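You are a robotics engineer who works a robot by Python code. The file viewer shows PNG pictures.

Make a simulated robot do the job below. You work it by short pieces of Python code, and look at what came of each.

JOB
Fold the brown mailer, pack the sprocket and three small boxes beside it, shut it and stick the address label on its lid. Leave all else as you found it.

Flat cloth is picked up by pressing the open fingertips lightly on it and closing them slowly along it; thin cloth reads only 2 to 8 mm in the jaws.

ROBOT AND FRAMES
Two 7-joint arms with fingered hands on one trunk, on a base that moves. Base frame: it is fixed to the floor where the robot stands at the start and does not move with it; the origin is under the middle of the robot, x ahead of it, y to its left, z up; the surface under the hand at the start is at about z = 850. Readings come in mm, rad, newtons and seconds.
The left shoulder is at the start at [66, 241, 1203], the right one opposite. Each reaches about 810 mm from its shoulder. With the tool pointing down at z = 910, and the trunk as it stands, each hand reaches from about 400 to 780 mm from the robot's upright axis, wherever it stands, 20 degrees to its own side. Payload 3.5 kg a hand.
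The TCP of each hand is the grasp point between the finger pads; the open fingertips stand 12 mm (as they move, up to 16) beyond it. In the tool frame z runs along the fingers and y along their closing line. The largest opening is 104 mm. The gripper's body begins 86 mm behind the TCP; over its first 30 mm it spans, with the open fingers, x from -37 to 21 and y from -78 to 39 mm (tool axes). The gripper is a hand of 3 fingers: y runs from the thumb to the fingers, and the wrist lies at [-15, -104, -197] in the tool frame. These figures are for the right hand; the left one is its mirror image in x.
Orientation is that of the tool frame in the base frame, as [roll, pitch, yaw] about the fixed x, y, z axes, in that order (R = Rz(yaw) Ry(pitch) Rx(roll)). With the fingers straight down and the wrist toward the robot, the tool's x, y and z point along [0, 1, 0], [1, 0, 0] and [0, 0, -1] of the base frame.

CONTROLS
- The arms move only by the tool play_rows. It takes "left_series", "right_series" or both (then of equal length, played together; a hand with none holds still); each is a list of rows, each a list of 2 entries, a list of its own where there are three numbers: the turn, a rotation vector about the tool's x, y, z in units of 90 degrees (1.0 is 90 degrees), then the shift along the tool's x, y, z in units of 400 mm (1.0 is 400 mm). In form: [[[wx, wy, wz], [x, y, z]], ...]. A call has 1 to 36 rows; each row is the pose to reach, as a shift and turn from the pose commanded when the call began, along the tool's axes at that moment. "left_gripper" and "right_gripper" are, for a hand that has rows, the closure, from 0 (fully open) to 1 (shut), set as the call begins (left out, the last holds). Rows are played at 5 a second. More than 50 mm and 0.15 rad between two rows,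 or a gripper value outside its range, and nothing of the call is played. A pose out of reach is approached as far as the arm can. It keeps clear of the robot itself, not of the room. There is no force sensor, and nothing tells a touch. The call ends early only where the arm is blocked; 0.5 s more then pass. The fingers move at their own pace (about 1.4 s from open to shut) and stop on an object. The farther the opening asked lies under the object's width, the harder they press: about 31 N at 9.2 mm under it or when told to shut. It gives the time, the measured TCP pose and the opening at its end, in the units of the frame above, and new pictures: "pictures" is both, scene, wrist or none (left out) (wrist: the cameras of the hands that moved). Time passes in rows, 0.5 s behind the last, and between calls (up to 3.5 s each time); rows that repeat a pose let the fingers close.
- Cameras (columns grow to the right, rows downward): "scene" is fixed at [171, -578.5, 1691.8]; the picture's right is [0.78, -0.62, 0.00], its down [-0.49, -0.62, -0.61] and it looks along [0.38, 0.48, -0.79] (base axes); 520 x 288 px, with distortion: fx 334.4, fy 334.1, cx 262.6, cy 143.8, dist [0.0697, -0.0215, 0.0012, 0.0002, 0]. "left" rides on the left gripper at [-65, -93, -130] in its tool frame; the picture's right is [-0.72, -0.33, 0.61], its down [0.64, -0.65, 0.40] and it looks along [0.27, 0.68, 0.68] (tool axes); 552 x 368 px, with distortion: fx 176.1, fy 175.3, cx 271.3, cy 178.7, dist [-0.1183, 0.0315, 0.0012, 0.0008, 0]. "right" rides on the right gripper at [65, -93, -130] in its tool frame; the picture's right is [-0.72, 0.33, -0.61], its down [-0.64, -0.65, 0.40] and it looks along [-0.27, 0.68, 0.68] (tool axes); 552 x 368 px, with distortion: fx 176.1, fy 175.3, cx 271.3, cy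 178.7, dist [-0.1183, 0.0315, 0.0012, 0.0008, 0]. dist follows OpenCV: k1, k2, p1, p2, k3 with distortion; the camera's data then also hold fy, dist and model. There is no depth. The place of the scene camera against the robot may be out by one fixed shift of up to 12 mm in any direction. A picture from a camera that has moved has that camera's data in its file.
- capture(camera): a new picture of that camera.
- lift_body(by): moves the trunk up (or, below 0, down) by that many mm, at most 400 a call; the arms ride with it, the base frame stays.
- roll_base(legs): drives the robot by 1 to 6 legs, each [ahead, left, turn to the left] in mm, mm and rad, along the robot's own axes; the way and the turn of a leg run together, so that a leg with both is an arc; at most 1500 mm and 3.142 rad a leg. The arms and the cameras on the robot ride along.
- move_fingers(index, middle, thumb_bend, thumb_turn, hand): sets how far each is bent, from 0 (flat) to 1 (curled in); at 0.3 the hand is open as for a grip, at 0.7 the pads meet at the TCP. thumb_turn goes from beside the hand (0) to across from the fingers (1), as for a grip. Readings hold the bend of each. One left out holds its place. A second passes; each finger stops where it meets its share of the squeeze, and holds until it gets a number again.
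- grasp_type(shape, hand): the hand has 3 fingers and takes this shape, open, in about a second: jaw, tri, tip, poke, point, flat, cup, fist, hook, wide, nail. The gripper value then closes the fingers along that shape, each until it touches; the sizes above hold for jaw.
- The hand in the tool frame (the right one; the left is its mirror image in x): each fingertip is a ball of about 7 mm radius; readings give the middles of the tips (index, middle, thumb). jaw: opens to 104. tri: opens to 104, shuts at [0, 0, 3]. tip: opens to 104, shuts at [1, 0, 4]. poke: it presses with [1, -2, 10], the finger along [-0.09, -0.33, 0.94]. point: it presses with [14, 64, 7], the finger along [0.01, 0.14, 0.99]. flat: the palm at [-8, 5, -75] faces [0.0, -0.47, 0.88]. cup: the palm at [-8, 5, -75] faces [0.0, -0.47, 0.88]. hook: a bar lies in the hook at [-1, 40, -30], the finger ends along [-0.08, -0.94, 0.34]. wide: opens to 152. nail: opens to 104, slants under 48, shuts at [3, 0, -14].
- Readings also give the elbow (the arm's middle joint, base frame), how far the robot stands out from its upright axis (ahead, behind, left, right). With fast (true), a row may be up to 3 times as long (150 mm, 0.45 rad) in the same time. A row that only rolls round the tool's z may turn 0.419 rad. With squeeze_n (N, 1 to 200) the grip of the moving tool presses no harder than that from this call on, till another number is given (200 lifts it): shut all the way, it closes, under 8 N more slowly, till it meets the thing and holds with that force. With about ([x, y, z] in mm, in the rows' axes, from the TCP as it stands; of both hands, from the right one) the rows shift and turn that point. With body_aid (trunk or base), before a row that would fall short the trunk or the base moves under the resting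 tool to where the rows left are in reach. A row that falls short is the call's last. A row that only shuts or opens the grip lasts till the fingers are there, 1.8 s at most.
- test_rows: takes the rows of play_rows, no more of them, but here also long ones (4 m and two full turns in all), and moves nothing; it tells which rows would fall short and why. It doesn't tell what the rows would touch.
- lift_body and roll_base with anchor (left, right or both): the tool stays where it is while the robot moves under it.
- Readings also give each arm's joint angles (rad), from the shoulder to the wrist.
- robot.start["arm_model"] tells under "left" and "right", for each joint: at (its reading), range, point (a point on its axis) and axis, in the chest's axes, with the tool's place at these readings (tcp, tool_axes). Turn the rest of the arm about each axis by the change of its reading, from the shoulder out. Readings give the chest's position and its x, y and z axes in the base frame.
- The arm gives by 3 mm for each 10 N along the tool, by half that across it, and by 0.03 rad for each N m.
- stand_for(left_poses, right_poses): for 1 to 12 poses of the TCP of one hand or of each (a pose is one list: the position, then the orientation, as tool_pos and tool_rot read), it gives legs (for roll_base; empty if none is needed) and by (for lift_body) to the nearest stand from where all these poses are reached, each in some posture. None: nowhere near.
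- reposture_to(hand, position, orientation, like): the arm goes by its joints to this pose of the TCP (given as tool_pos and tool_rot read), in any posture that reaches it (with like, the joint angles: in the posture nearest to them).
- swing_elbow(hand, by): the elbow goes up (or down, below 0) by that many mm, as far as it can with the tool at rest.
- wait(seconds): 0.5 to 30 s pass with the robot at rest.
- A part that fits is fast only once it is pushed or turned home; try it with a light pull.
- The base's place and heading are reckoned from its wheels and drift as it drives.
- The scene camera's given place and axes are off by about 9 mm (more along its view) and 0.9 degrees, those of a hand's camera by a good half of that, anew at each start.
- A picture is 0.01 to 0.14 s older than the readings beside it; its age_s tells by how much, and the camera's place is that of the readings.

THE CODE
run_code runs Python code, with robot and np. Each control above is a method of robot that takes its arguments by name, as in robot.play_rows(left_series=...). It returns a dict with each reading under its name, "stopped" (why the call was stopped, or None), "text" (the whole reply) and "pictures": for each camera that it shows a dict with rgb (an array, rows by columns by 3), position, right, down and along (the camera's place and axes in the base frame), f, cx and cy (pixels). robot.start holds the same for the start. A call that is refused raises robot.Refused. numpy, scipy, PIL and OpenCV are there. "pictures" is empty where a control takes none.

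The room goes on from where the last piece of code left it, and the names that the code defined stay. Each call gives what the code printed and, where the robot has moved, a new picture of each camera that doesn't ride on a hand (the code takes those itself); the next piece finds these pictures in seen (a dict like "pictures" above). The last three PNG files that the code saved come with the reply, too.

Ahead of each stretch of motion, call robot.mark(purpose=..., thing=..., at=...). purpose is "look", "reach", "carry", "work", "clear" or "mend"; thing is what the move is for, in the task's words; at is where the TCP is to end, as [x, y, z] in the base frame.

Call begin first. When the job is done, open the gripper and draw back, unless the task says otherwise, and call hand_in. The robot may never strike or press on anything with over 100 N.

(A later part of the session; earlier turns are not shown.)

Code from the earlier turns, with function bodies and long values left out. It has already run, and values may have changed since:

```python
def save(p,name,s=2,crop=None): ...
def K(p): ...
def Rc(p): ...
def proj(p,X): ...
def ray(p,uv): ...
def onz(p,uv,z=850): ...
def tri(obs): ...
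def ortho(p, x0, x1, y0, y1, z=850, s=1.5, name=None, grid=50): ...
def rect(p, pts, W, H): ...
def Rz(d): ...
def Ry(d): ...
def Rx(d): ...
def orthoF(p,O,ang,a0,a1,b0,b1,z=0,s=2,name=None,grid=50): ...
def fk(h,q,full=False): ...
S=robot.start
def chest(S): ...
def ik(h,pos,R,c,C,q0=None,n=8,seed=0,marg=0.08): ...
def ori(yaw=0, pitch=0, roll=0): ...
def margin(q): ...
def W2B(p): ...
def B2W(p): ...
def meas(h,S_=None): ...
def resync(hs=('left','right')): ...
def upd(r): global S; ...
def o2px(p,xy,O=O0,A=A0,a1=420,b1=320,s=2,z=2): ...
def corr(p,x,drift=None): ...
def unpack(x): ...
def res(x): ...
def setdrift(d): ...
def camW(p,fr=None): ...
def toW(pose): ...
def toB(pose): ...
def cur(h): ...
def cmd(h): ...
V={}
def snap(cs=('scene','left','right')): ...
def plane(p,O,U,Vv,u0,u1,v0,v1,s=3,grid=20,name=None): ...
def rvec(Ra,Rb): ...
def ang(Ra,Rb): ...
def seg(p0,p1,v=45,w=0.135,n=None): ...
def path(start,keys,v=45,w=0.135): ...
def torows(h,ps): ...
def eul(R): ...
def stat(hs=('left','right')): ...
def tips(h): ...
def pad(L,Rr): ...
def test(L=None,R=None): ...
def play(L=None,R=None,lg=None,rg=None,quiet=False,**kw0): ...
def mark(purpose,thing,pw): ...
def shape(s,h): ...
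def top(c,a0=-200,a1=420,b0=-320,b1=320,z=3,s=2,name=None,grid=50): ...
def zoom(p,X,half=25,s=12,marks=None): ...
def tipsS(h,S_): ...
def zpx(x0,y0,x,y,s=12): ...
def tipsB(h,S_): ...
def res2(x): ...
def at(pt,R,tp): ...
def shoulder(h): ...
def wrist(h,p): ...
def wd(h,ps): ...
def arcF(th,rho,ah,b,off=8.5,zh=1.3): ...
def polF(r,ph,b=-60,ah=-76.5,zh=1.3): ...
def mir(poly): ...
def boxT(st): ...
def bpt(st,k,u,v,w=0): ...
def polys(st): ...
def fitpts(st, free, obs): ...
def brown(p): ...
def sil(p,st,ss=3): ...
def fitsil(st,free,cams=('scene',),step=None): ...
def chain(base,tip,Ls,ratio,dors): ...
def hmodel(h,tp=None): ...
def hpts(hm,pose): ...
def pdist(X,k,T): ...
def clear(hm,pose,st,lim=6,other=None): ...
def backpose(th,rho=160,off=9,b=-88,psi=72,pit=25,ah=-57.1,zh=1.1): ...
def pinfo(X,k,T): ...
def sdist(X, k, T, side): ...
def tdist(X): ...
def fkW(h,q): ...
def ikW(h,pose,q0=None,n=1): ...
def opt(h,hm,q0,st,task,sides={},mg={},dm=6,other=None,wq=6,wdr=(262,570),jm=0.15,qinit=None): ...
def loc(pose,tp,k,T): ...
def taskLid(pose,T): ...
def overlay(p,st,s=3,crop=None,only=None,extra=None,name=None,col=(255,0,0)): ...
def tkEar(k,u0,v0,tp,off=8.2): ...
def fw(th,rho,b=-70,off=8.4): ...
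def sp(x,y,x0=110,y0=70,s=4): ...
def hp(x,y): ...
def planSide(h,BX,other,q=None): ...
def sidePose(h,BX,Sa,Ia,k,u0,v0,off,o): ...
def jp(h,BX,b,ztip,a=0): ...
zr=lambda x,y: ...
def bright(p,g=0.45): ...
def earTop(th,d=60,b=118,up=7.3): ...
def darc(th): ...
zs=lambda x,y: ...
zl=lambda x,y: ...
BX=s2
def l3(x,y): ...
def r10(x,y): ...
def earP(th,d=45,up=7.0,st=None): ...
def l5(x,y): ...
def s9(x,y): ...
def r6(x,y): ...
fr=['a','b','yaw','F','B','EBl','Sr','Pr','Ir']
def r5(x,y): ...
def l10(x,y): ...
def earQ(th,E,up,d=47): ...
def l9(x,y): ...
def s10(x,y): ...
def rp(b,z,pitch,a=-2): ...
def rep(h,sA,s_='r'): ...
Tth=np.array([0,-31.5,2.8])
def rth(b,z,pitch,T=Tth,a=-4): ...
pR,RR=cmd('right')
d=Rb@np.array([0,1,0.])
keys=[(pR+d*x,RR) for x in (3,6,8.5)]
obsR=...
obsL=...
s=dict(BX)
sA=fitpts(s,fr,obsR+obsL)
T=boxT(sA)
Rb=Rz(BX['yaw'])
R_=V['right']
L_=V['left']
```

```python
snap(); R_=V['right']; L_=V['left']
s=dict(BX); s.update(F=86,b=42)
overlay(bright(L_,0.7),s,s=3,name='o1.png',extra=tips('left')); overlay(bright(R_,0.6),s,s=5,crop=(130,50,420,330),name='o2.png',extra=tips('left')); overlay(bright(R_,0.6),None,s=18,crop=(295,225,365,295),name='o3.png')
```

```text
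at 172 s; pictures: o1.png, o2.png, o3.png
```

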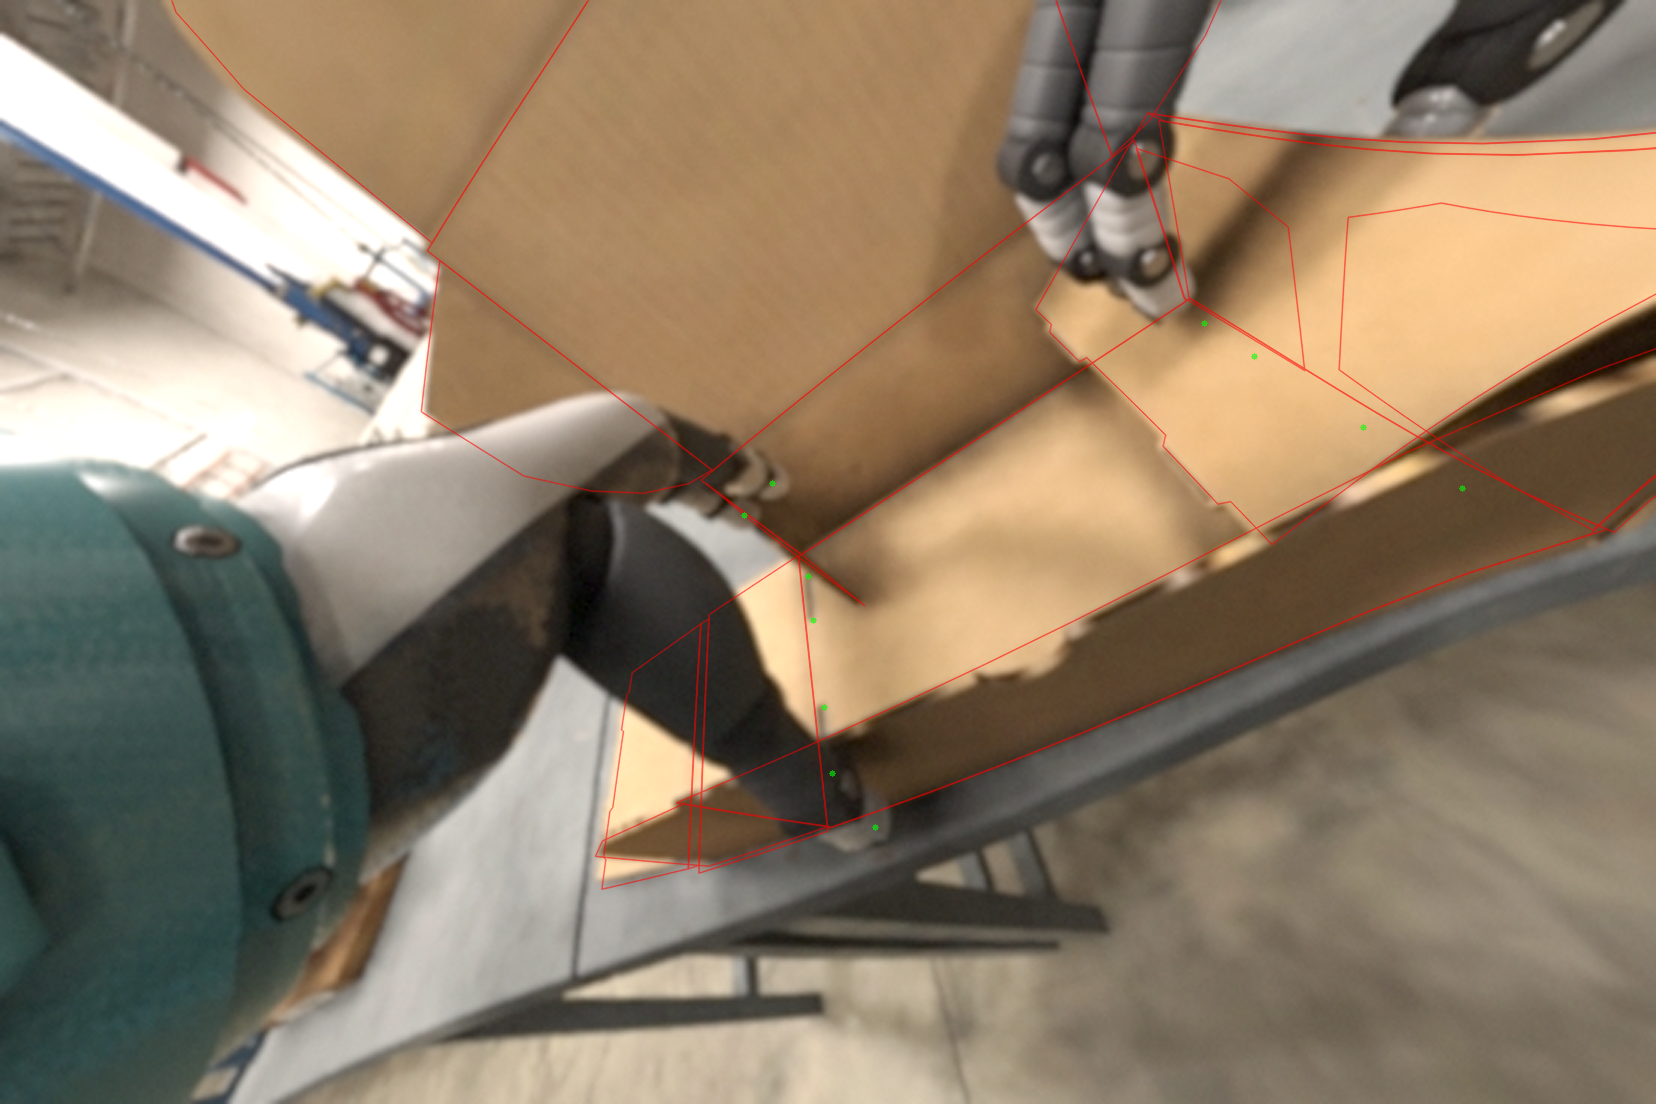

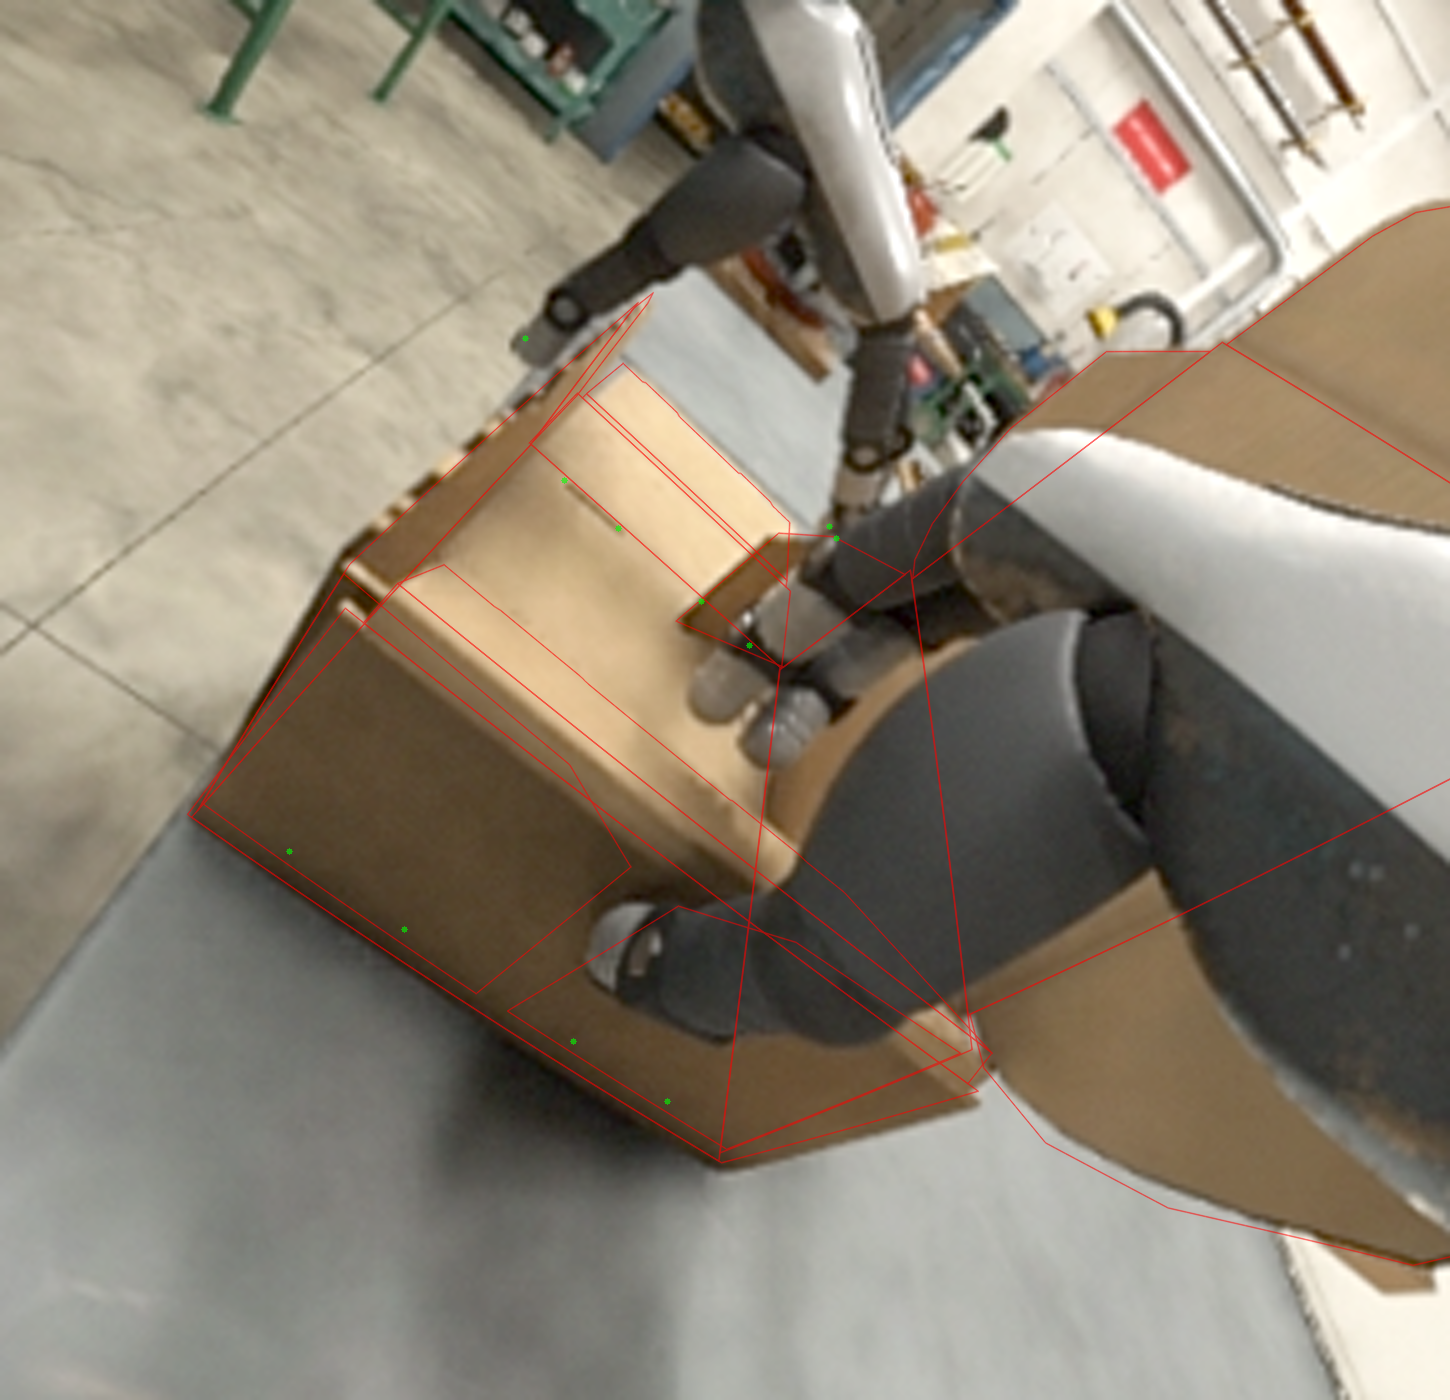

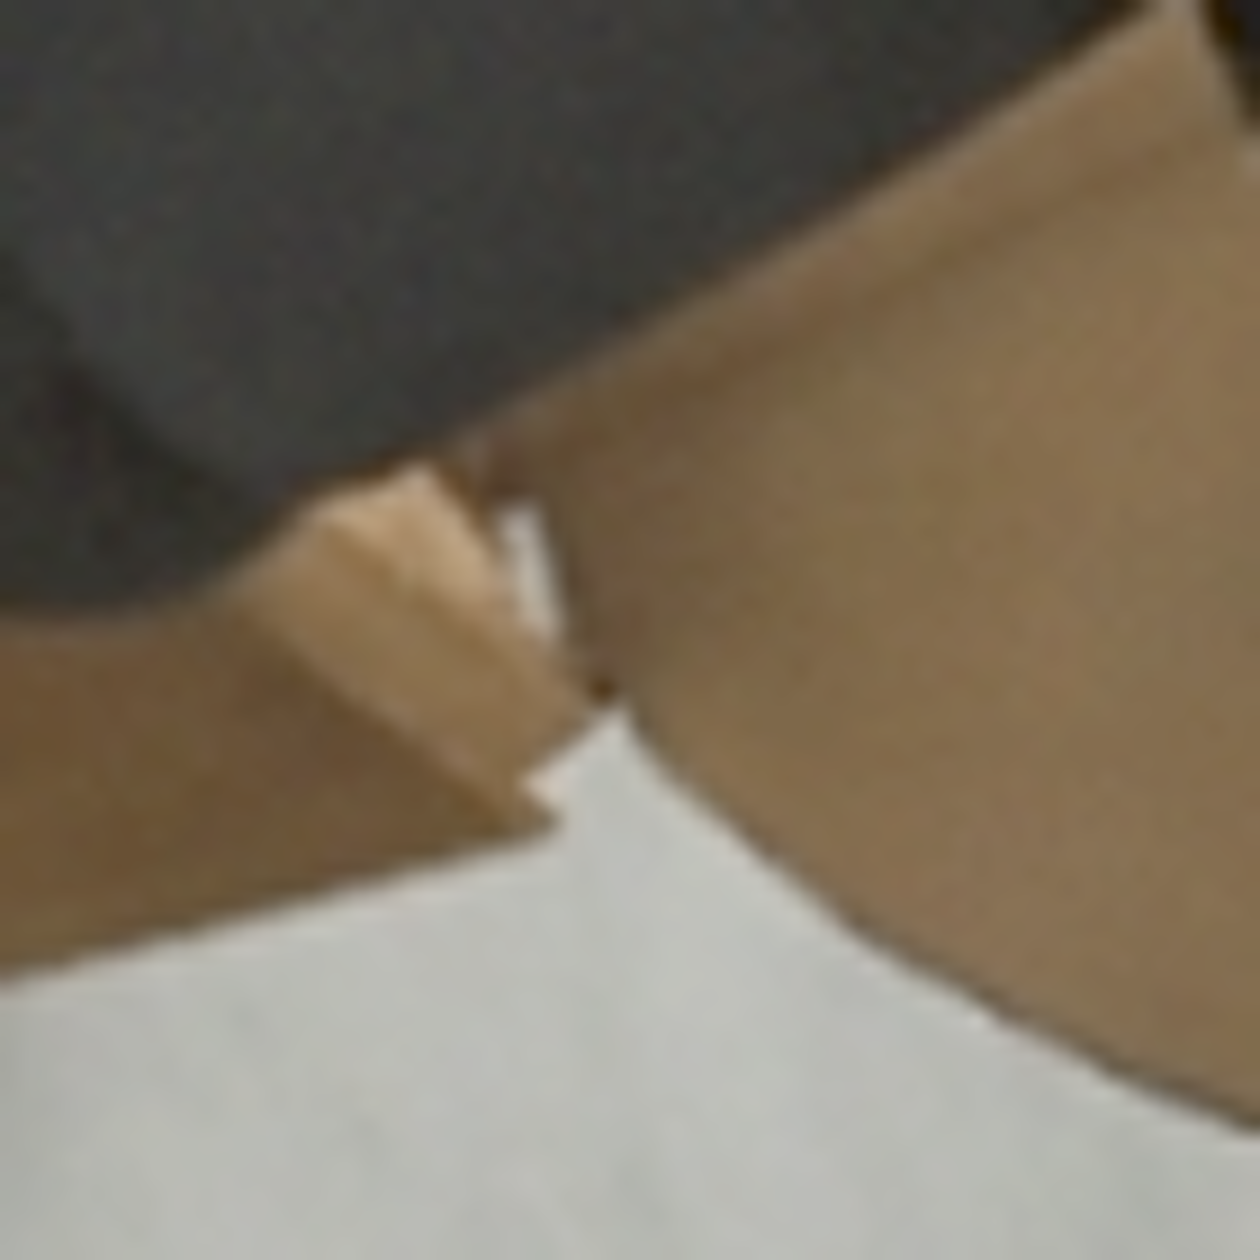

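```python
BX.update(F=86,b=41.5,a=-79.4,yaw=-4); Rb=Rz(BX['yaw'])
pL,RL=cmd('left')
Lp=[(pL+[0.5,1.5,3],RL),(pL+[1,3,6],RL),(pL+[1.5,4,7.5],RL)]
print((cmd('right')[0]+cmd('right')[1]@Tth-bpt(BX,'base',0,0))@Rb)
keys=[rth(-130,70,16,a=-2),rth(-129,69,10,a=-2),rth(-127,68,4,a=-2),rth(-125.5,66,-2,a=-2),rth(-125,63,-6,a=-2),rth(-125,59,-8,a=-2)]
for k in keys: print(np.round((np.array([[6,31,3.7],[0,-31.5,2.8]])@k[1].T+k[0]-bpt(BX,'base',0,0))@Rb,1).tolist())
mark('work','mailer: roll the right side wall over',keys[-1][0])
play(L=Lp,R=keys)
snap(); R_=V['right']; L_=V['left']
s=dict(BX); s.update(Sr=89,Pr=48,Ir=88,B=87)
overlay(bright(L_,0.7),s,s=3,name='o1.png',extra=tips('left')); overlay(bright(R_,0.6),s,s=5,crop=(130,30,420,310),name='o2.png',extra=tips('left'))
```

```text
[  -4.52504138 -131.8223089    68.9       ]
[[-8.0, -69.7, 85.3], [-2.0, -130.0, 68.9]]
[[-8.0, -67.3, 77.9], [-2.0, -129.0, 67.9]]
[[-8.0, -64.6, 70.4], [-2.0, -127.0, 66.9]]
[[-8.0, -63.1, 61.8], [-2.0, -125.5, 64.9]]
[[-8.0, -62.9, 54.5], [-2.0, -125.0, 61.9]]
[[-8.0, -63.2, 48.3], [-2.0, -125.0, 57.9]]
left at [-116.2  109.6   69.8] [ 7.1  6.5 -0.6] dev [3.9 0.9 2.7] 0.8deg open 111.8 q [ 1.75  0.51 -2.01  2.25  0.62 -1.53  2.06]
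   tips [[-45.5, 111.1, 81.7], [-42.8, 129.6, 77.6], [-169.1, 117.2, 64.0]] tool [[-7.3, 71.3, -3.8], [10.7, 75.8, 0.6], [14.2, -51.8, -0.2]]
right at [-90.1 -52.5  54.1] [86.  -9.4 -0.1] dev [-2.2 -0.9 -3.3] 1.4deg open 46.3 q [ 1.07  0.39 -0.96  1.61  1.23 -1.46 -0.54]
   tips [[-93.8, -23.1, 44.6], [-76.7, -24.6, 45.2], [-92.9, -85.1, 57.0]] tool [[5.7, 30.2, 4.6], [-11.5, 29.8, 4.1], [0.5, -32.8, 2.5]]
at 174 s; pictures: scene, o1.png, o2.png
```

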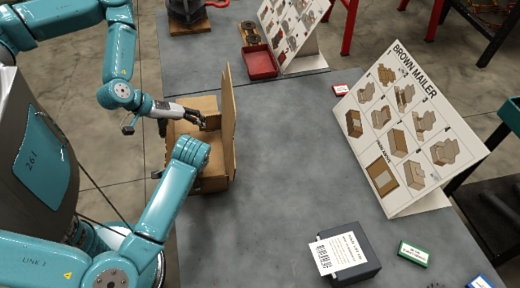

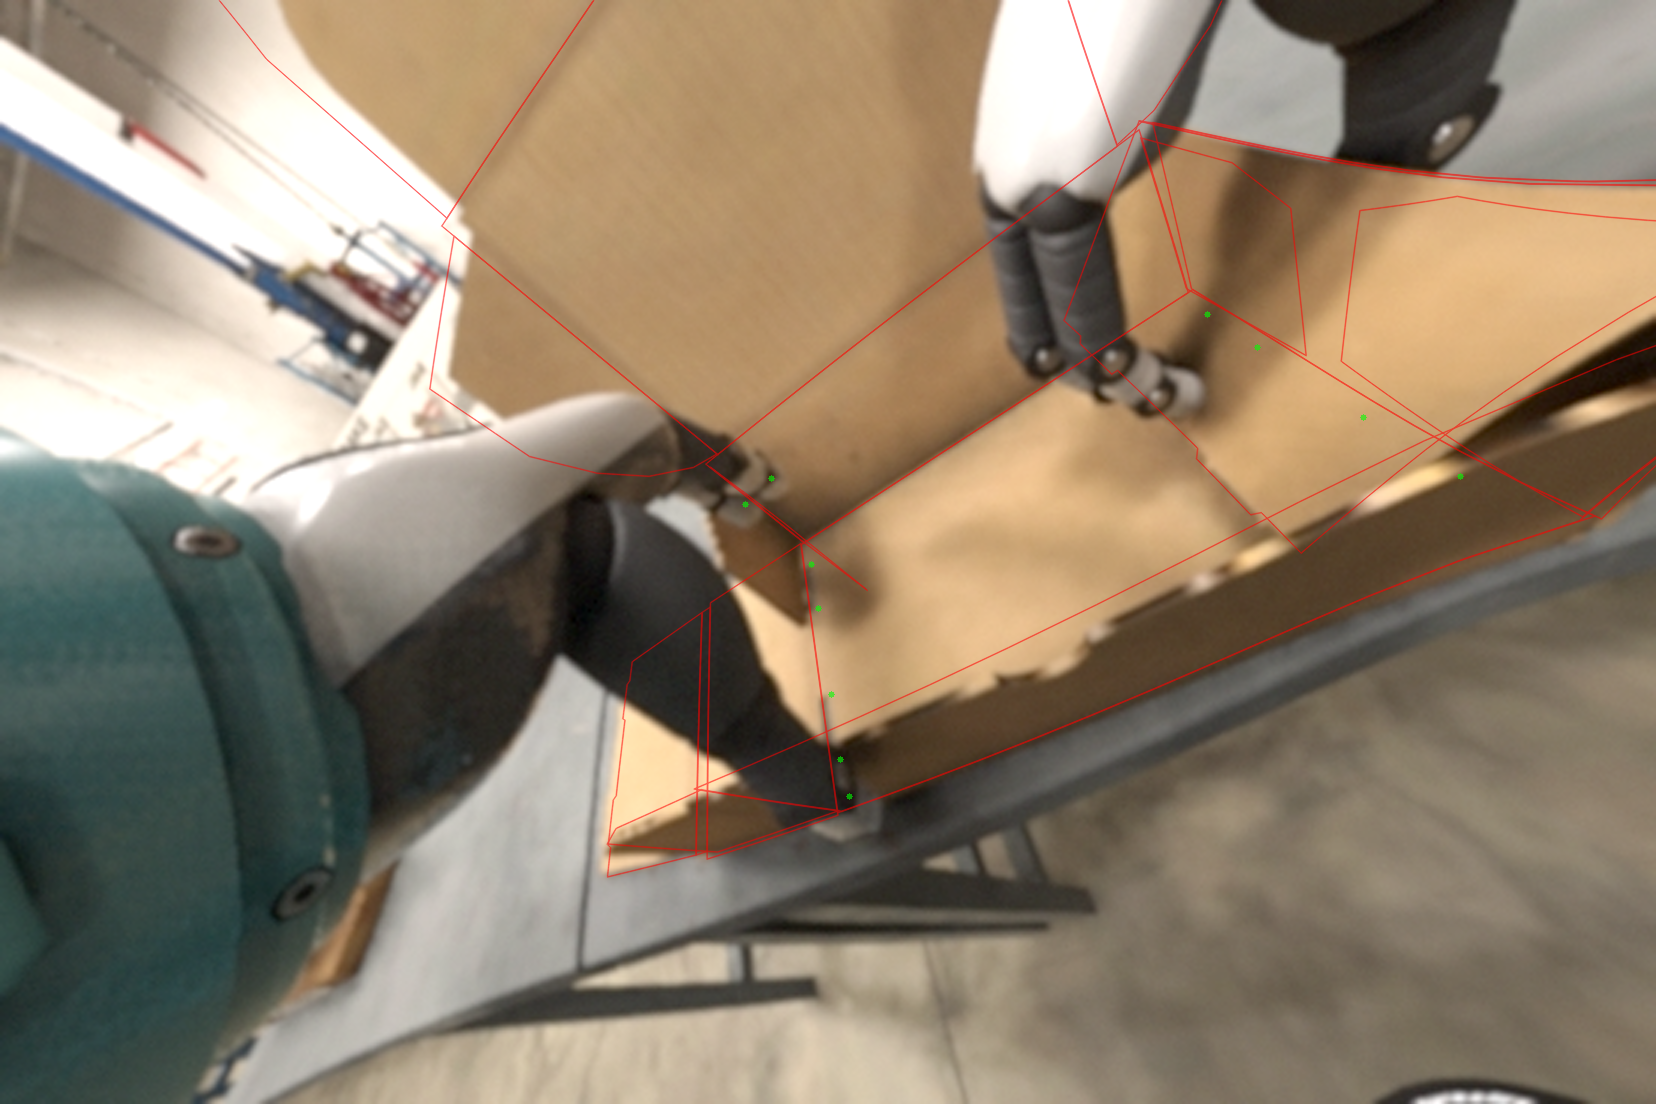

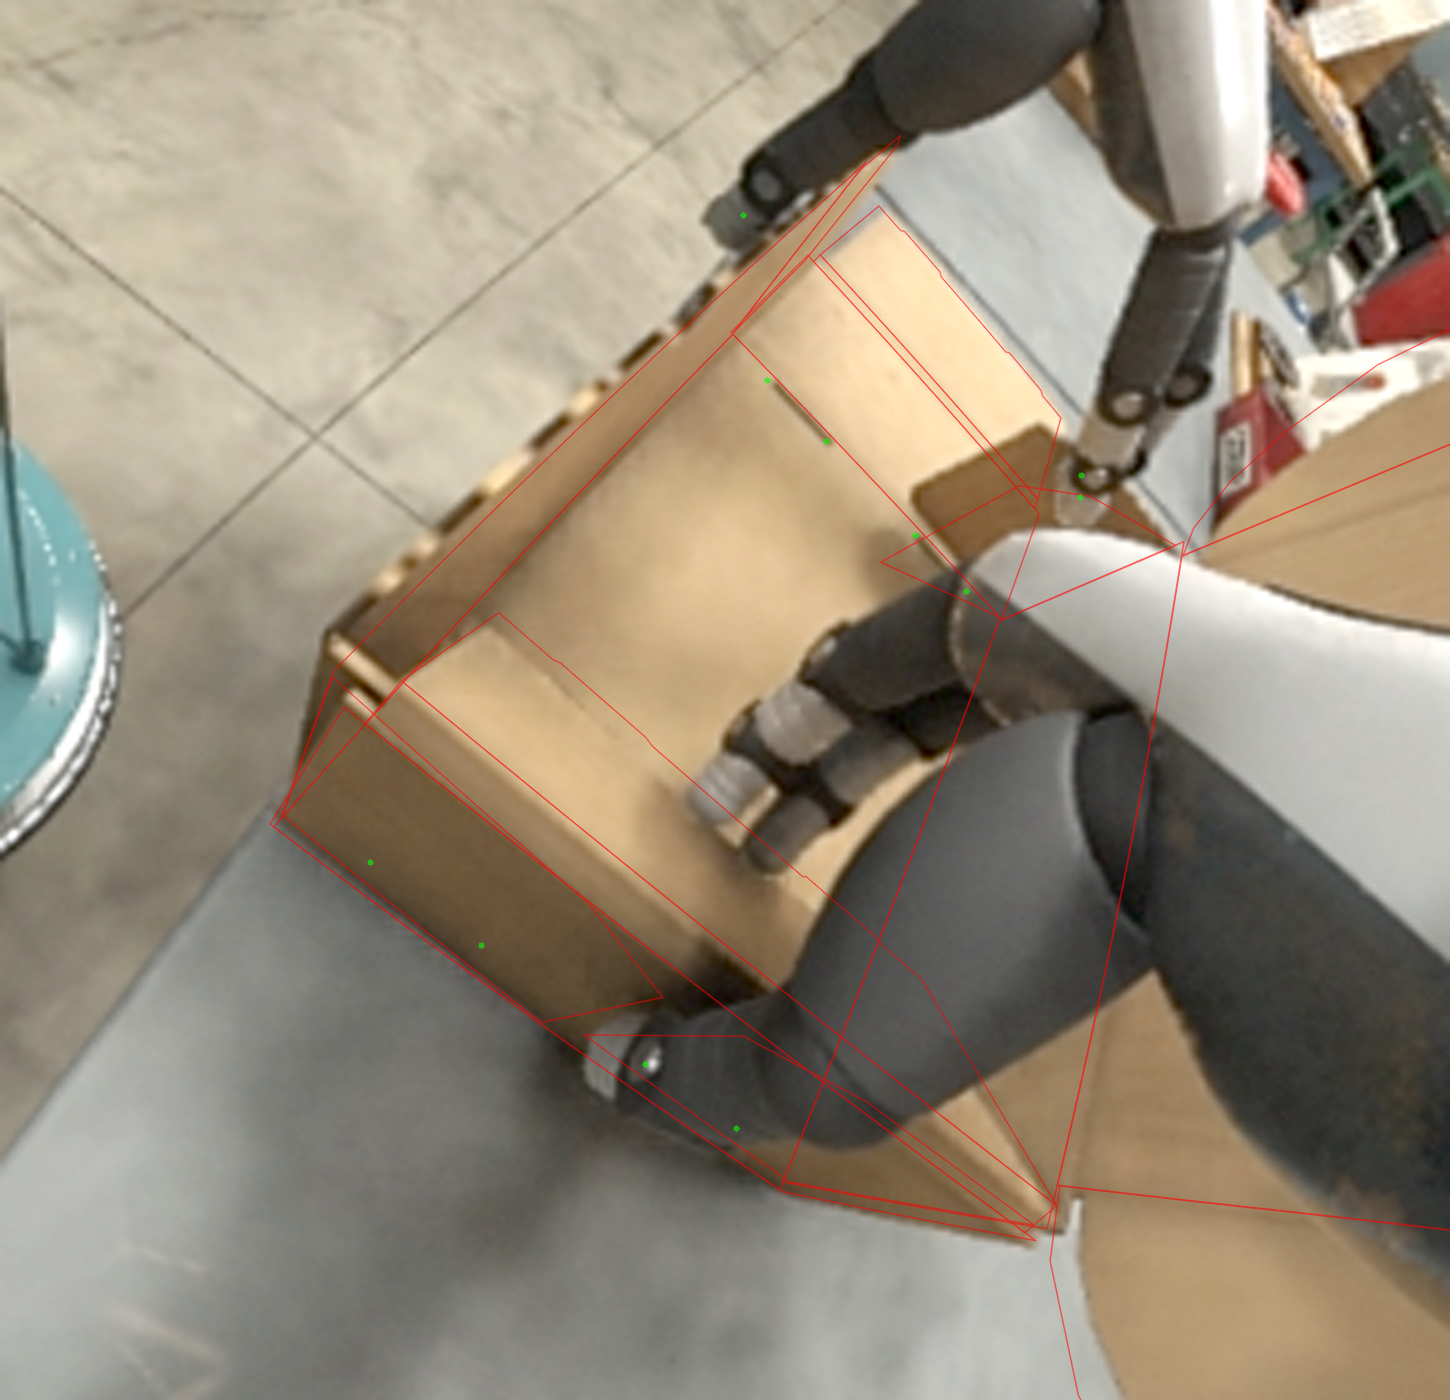

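```python
def r5(x,y): return sp(x,y,130,30,5)
obsR=[(R_,'base',-77.5,-119,r5(275,815)),(R_,'base',77.5,-119,r5(785,1190)),(R_,'Sr',-77.5,-197,r5(345,697)),(R_,'Sr',77.5,-197,r5(1035,1245)),(R_,'Ir',-74,-205,r5(397,688)),(R_,'Ir',74,-205,r5(1055,1215)),(R_,'Il',-70.5,280.3,r5(886,212)),(R_,'base',-55,111.7,r5(775,387)),(R_,'base',-25,111.7,r5(831,445)),(R_,'EBl',79,187,r5(910,492)),(R_,'F',-154.6,-115.8,r5(326,635)),(R_,'Ir',-70.5,-280.3,r5(490,618))]
obsL=[(L_,'EBl',79,187,l3(803,625)),(L_,'Il',-70.5,280.3,l3(605,872)),(L_,'EFl',-138,187,l3(607,850)),(L_,'L',302,107,l3(472,236)),(L_,'base',-25,111.7,l3(824,695)),(L_,'Ir',-53,-283,l3(1250,520))]
s['EBl']=88
sA=fitpts(s,fr,obsR+obsL); rep('right',sA); BX.update(sA); Rb=Rz(BX['yaw'])
TL=np.array([[-7.3,71.3,-3.8],[11.2,76,0.2],[4.5,-74,-5.5]]); RL=ori(7,6,0)
pt,s=earP(BX['B'],d=41,up=12); psL=at(pt-np.array([3,0,3]),RL,TL[1]); print(np.round(pt,1),np.round(psL[0],1),clear(hmodel('left',TL),(psL[0]+[3,0,3],RL),s,lim=10,other=(hmodel('right'),cur('right'))))
pL,R0=cmd('left')
mark('mend','mailer: hold front and back walls upright',psL[0])
upd(robot.move_fingers(index=0.2,middle=0.2,thumb_bend=0.05,hand='left'))
play(L=path(cmd('left'),[(pL+[1,2,14],RL),(psL[0]+[-5,-5,2],RL),psL],v=14))
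snap(); R_=V['right']; L_=V['left']
overlay(bright(L_,0.7),BX,s=10,crop=(200,100,320,300),name='o1.png',extra=tips('left')); overlay(bright(R_,0.6),BX,s=5,crop=(130,30,420,310),name='o2.png',extra=tips('left'))
```

```text
{'a': -78.4, 'b': 44.8, 'yaw': -4.4, 'F': 82.9, 'B': 81.1, 'EBl': 95.2, 'Sr': 86.2, 'Pr': 54.9, 'Ir': 84.8} res [ 0.7 -0.3 -0.1 -1.1 -0.3  2.  -0.4  0.   0.9 -1.5 -0.5 -1.4 -0.3 -1.  -0.2 -0.9 -0.2 -0.8 -0.2 -1.   0.2 -0.4  1.1 -0.1  0.7  0.2 -0.4  0.3 -1.8 -0.2 -1.4
 -5.8  0.6 -0.2  0.8 -1.7]
[array([-10.1, -68.9,  43.5]), array([ -10.1, -267.4,   -6.5]), array([ -10.1, -158.2,   51.9])]
[array([  7.1, -69.1,  44.1]), array([   7.1, -266.9,   -6.7]), array([   7.1, -158.7,   51.7])]
[array([  -4.5, -130.7,   55.9]), array([  -4.5, -215.6,   29.3]), array([  -4.5, -174.6,   -8.9])]
[[0.0, -123.2, 78.8], [0.0, -117.0, 83.9], [0.0, -64.8, 30.0]]
[-22.7 152.6  90.6] [-99.3 132.3  79.8] {'thb-F': 3, 'thbTip-F': 4, 'mid-EBl': 7, 'midTip-EBl': 3}
left at [-96.1 132.4  82.7] [ 7.1  6.5 -0.6] dev [3.2 0.1 2.9] 0.8deg open 131.5 q [ 1.78  0.61 -2.    2.23  0.64 -1.45  1.96]
   tips [[-25.3, 133.9, 94.6], [-22.6, 152.4, 90.5], [-169.5, 140.5, 80.8]] tool [[-7.3, 71.3, -3.8], [10.7, 75.8, 0.6], [17.1, -71.6, -6.4]]
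at 176 s; pictures: scene, o1.png, o2.png
```

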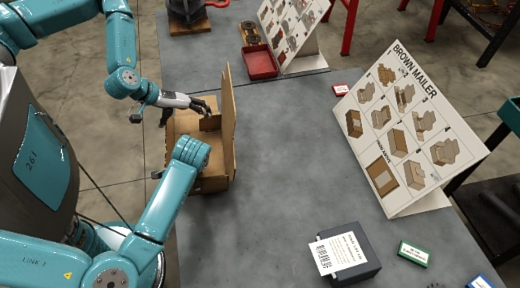

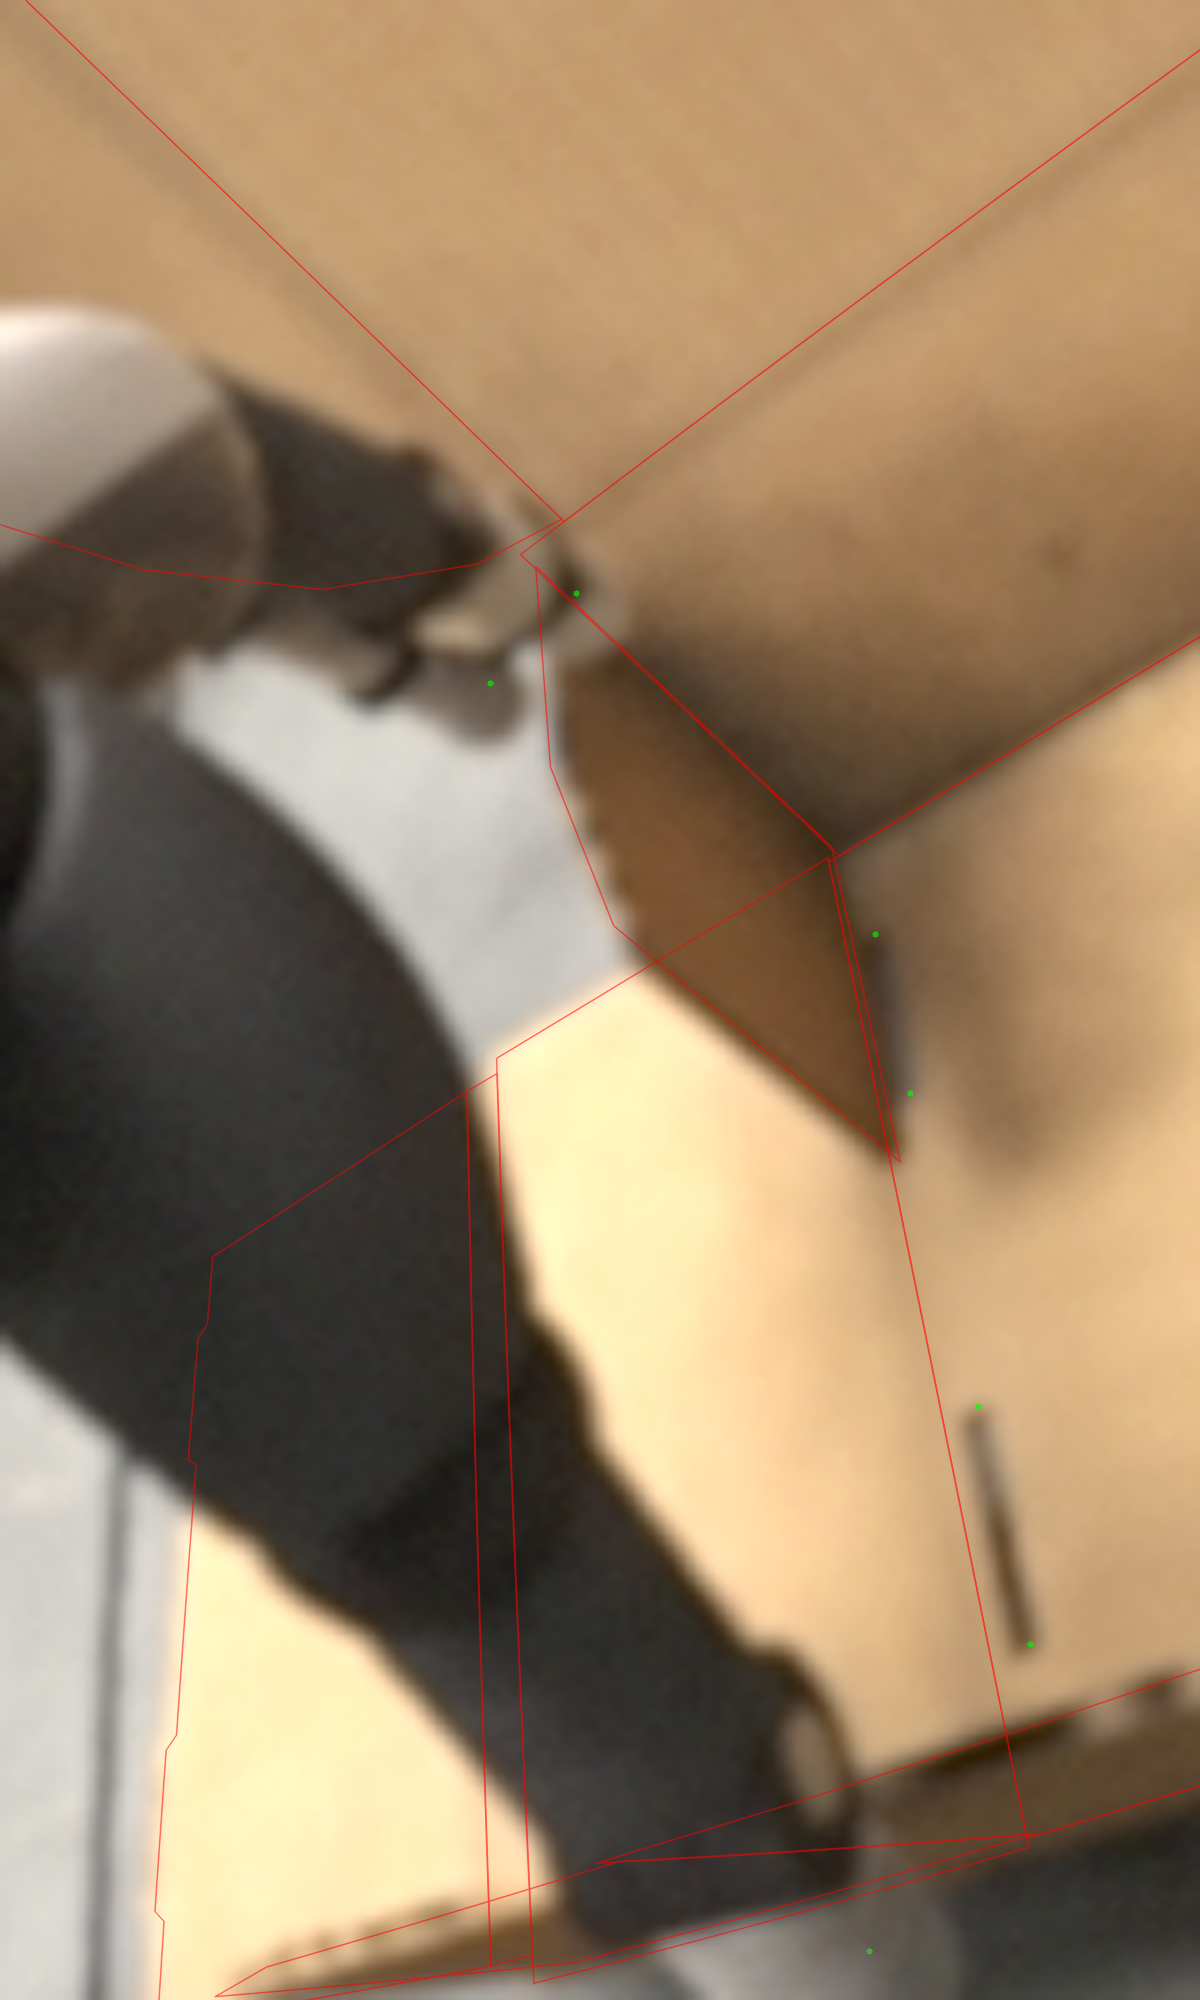

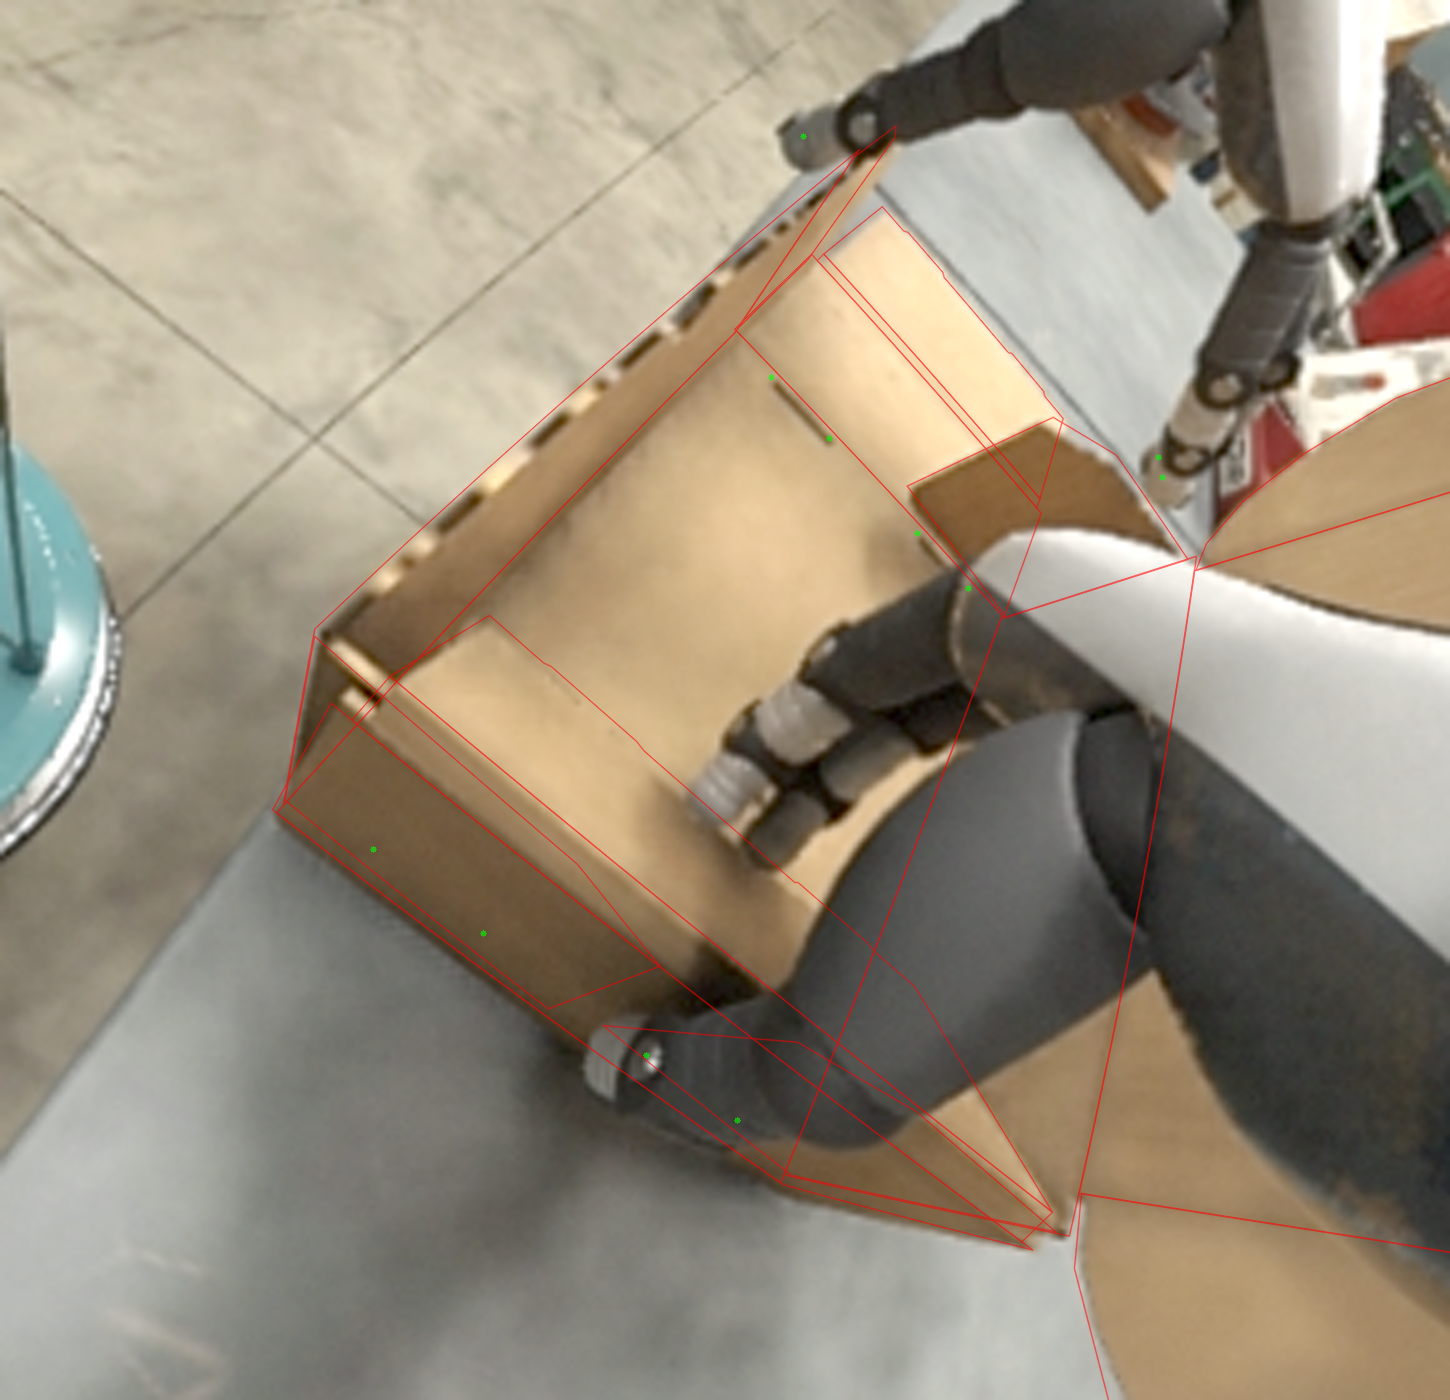

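```python
off=np.array([-3,-0.8,0])
keys=[at(earQ(th,E,up,d=42)+off,RL,TL[1]) for th,E,up in ((BX['B'],95,3),(85,94,1),(88,92,0),(90,91,-1.5),(90,91,-4))]
mark('mend','mailer: hold front and back walls upright',keys[-1][0])
play(L=keys)
snap(['left']); L_=V['left']; s=dict(BX); s.update(B=90.5,EBl=91)
overlay(bright(L_,0.7),s,s=3,name='o3.png',extra=tips('left'))
pw=bpt(BX,'base',-77.6,88); print('wall a',pw[0],'hand a',cur('left')[0][0], 'earlier: -157.3 vs -117.1')
upd(robot.move_fingers(thumb_bend=0.36,thumb_turn=1.0,hand='left')); stat(); print(S['left_bend'])
snap(); R_=V['right']; L_=V['left']
s.update(F=88)
overlay(bright(L_,0.7),s,s=3,name='o1.png',extra=tips('left')); overlay(bright(R_,0.6),s,s=5,crop=(130,30,420,310),name='o2.png',extra=tips('left'))
```

```text
left at [-108.9  135.7   70.2] [ 7.   8.1 -0.7] dev [2.9 0.3 8.9] 2.2deg open 131.9 q [ 1.75  0.6  -2.04  2.26  0.56 -1.49  2.02]
   tips [[-38.5, 137.1, 84.0], [-35.7, 155.6, 80.1], [-182.2, 143.9, 66.3]] tool [[-7.3, 71.3, -3.8], [10.7, 75.8, 0.6], [17.1, -71.6, -6.4]]
wall a -149.02001909764897 hand a -108.92063872610876 earlier: -157.3 vs -117.1
left at [-108.7  135.6   70.1] [ 7.   8.1 -0.7] dev [3.2 0.2 8.8] 2.2deg open 115.3 q [ 1.75  0.6  -2.04  2.26  0.55 -1.49  2.02]
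   tips [[-38.3, 137.0, 84.0], [-35.4, 155.5, 80.1], [-164.7, 127.0, 60.9]] tool [[-7.3, 71.3, -3.8], [10.7, 75.8, 0.6], [-1.6, -57.4, 1.1]]
right at [-90.3 -53.   53.1] [86.  -9.4  0.1] dev [-2.4 -1.5 -4.3] 1.4deg open 47.3 q [ 1.06  0.39 -0.96  1.61  1.23 -1.46 -0.55]
   tips [[-94.0, -23.7, 43.6], [-77.1, -23.7, 44.8], [-93.1, -85.7, 56.0]] tool [[5.7, 30.2, 4.6], [-11.1, 31.1, 3.2], [0.5, -32.8, 2.5]]
[0.2, 0.2, 0.14, 0.97]
at 179 s; pictures: scene, o3.png, o1.png, o2.png
```

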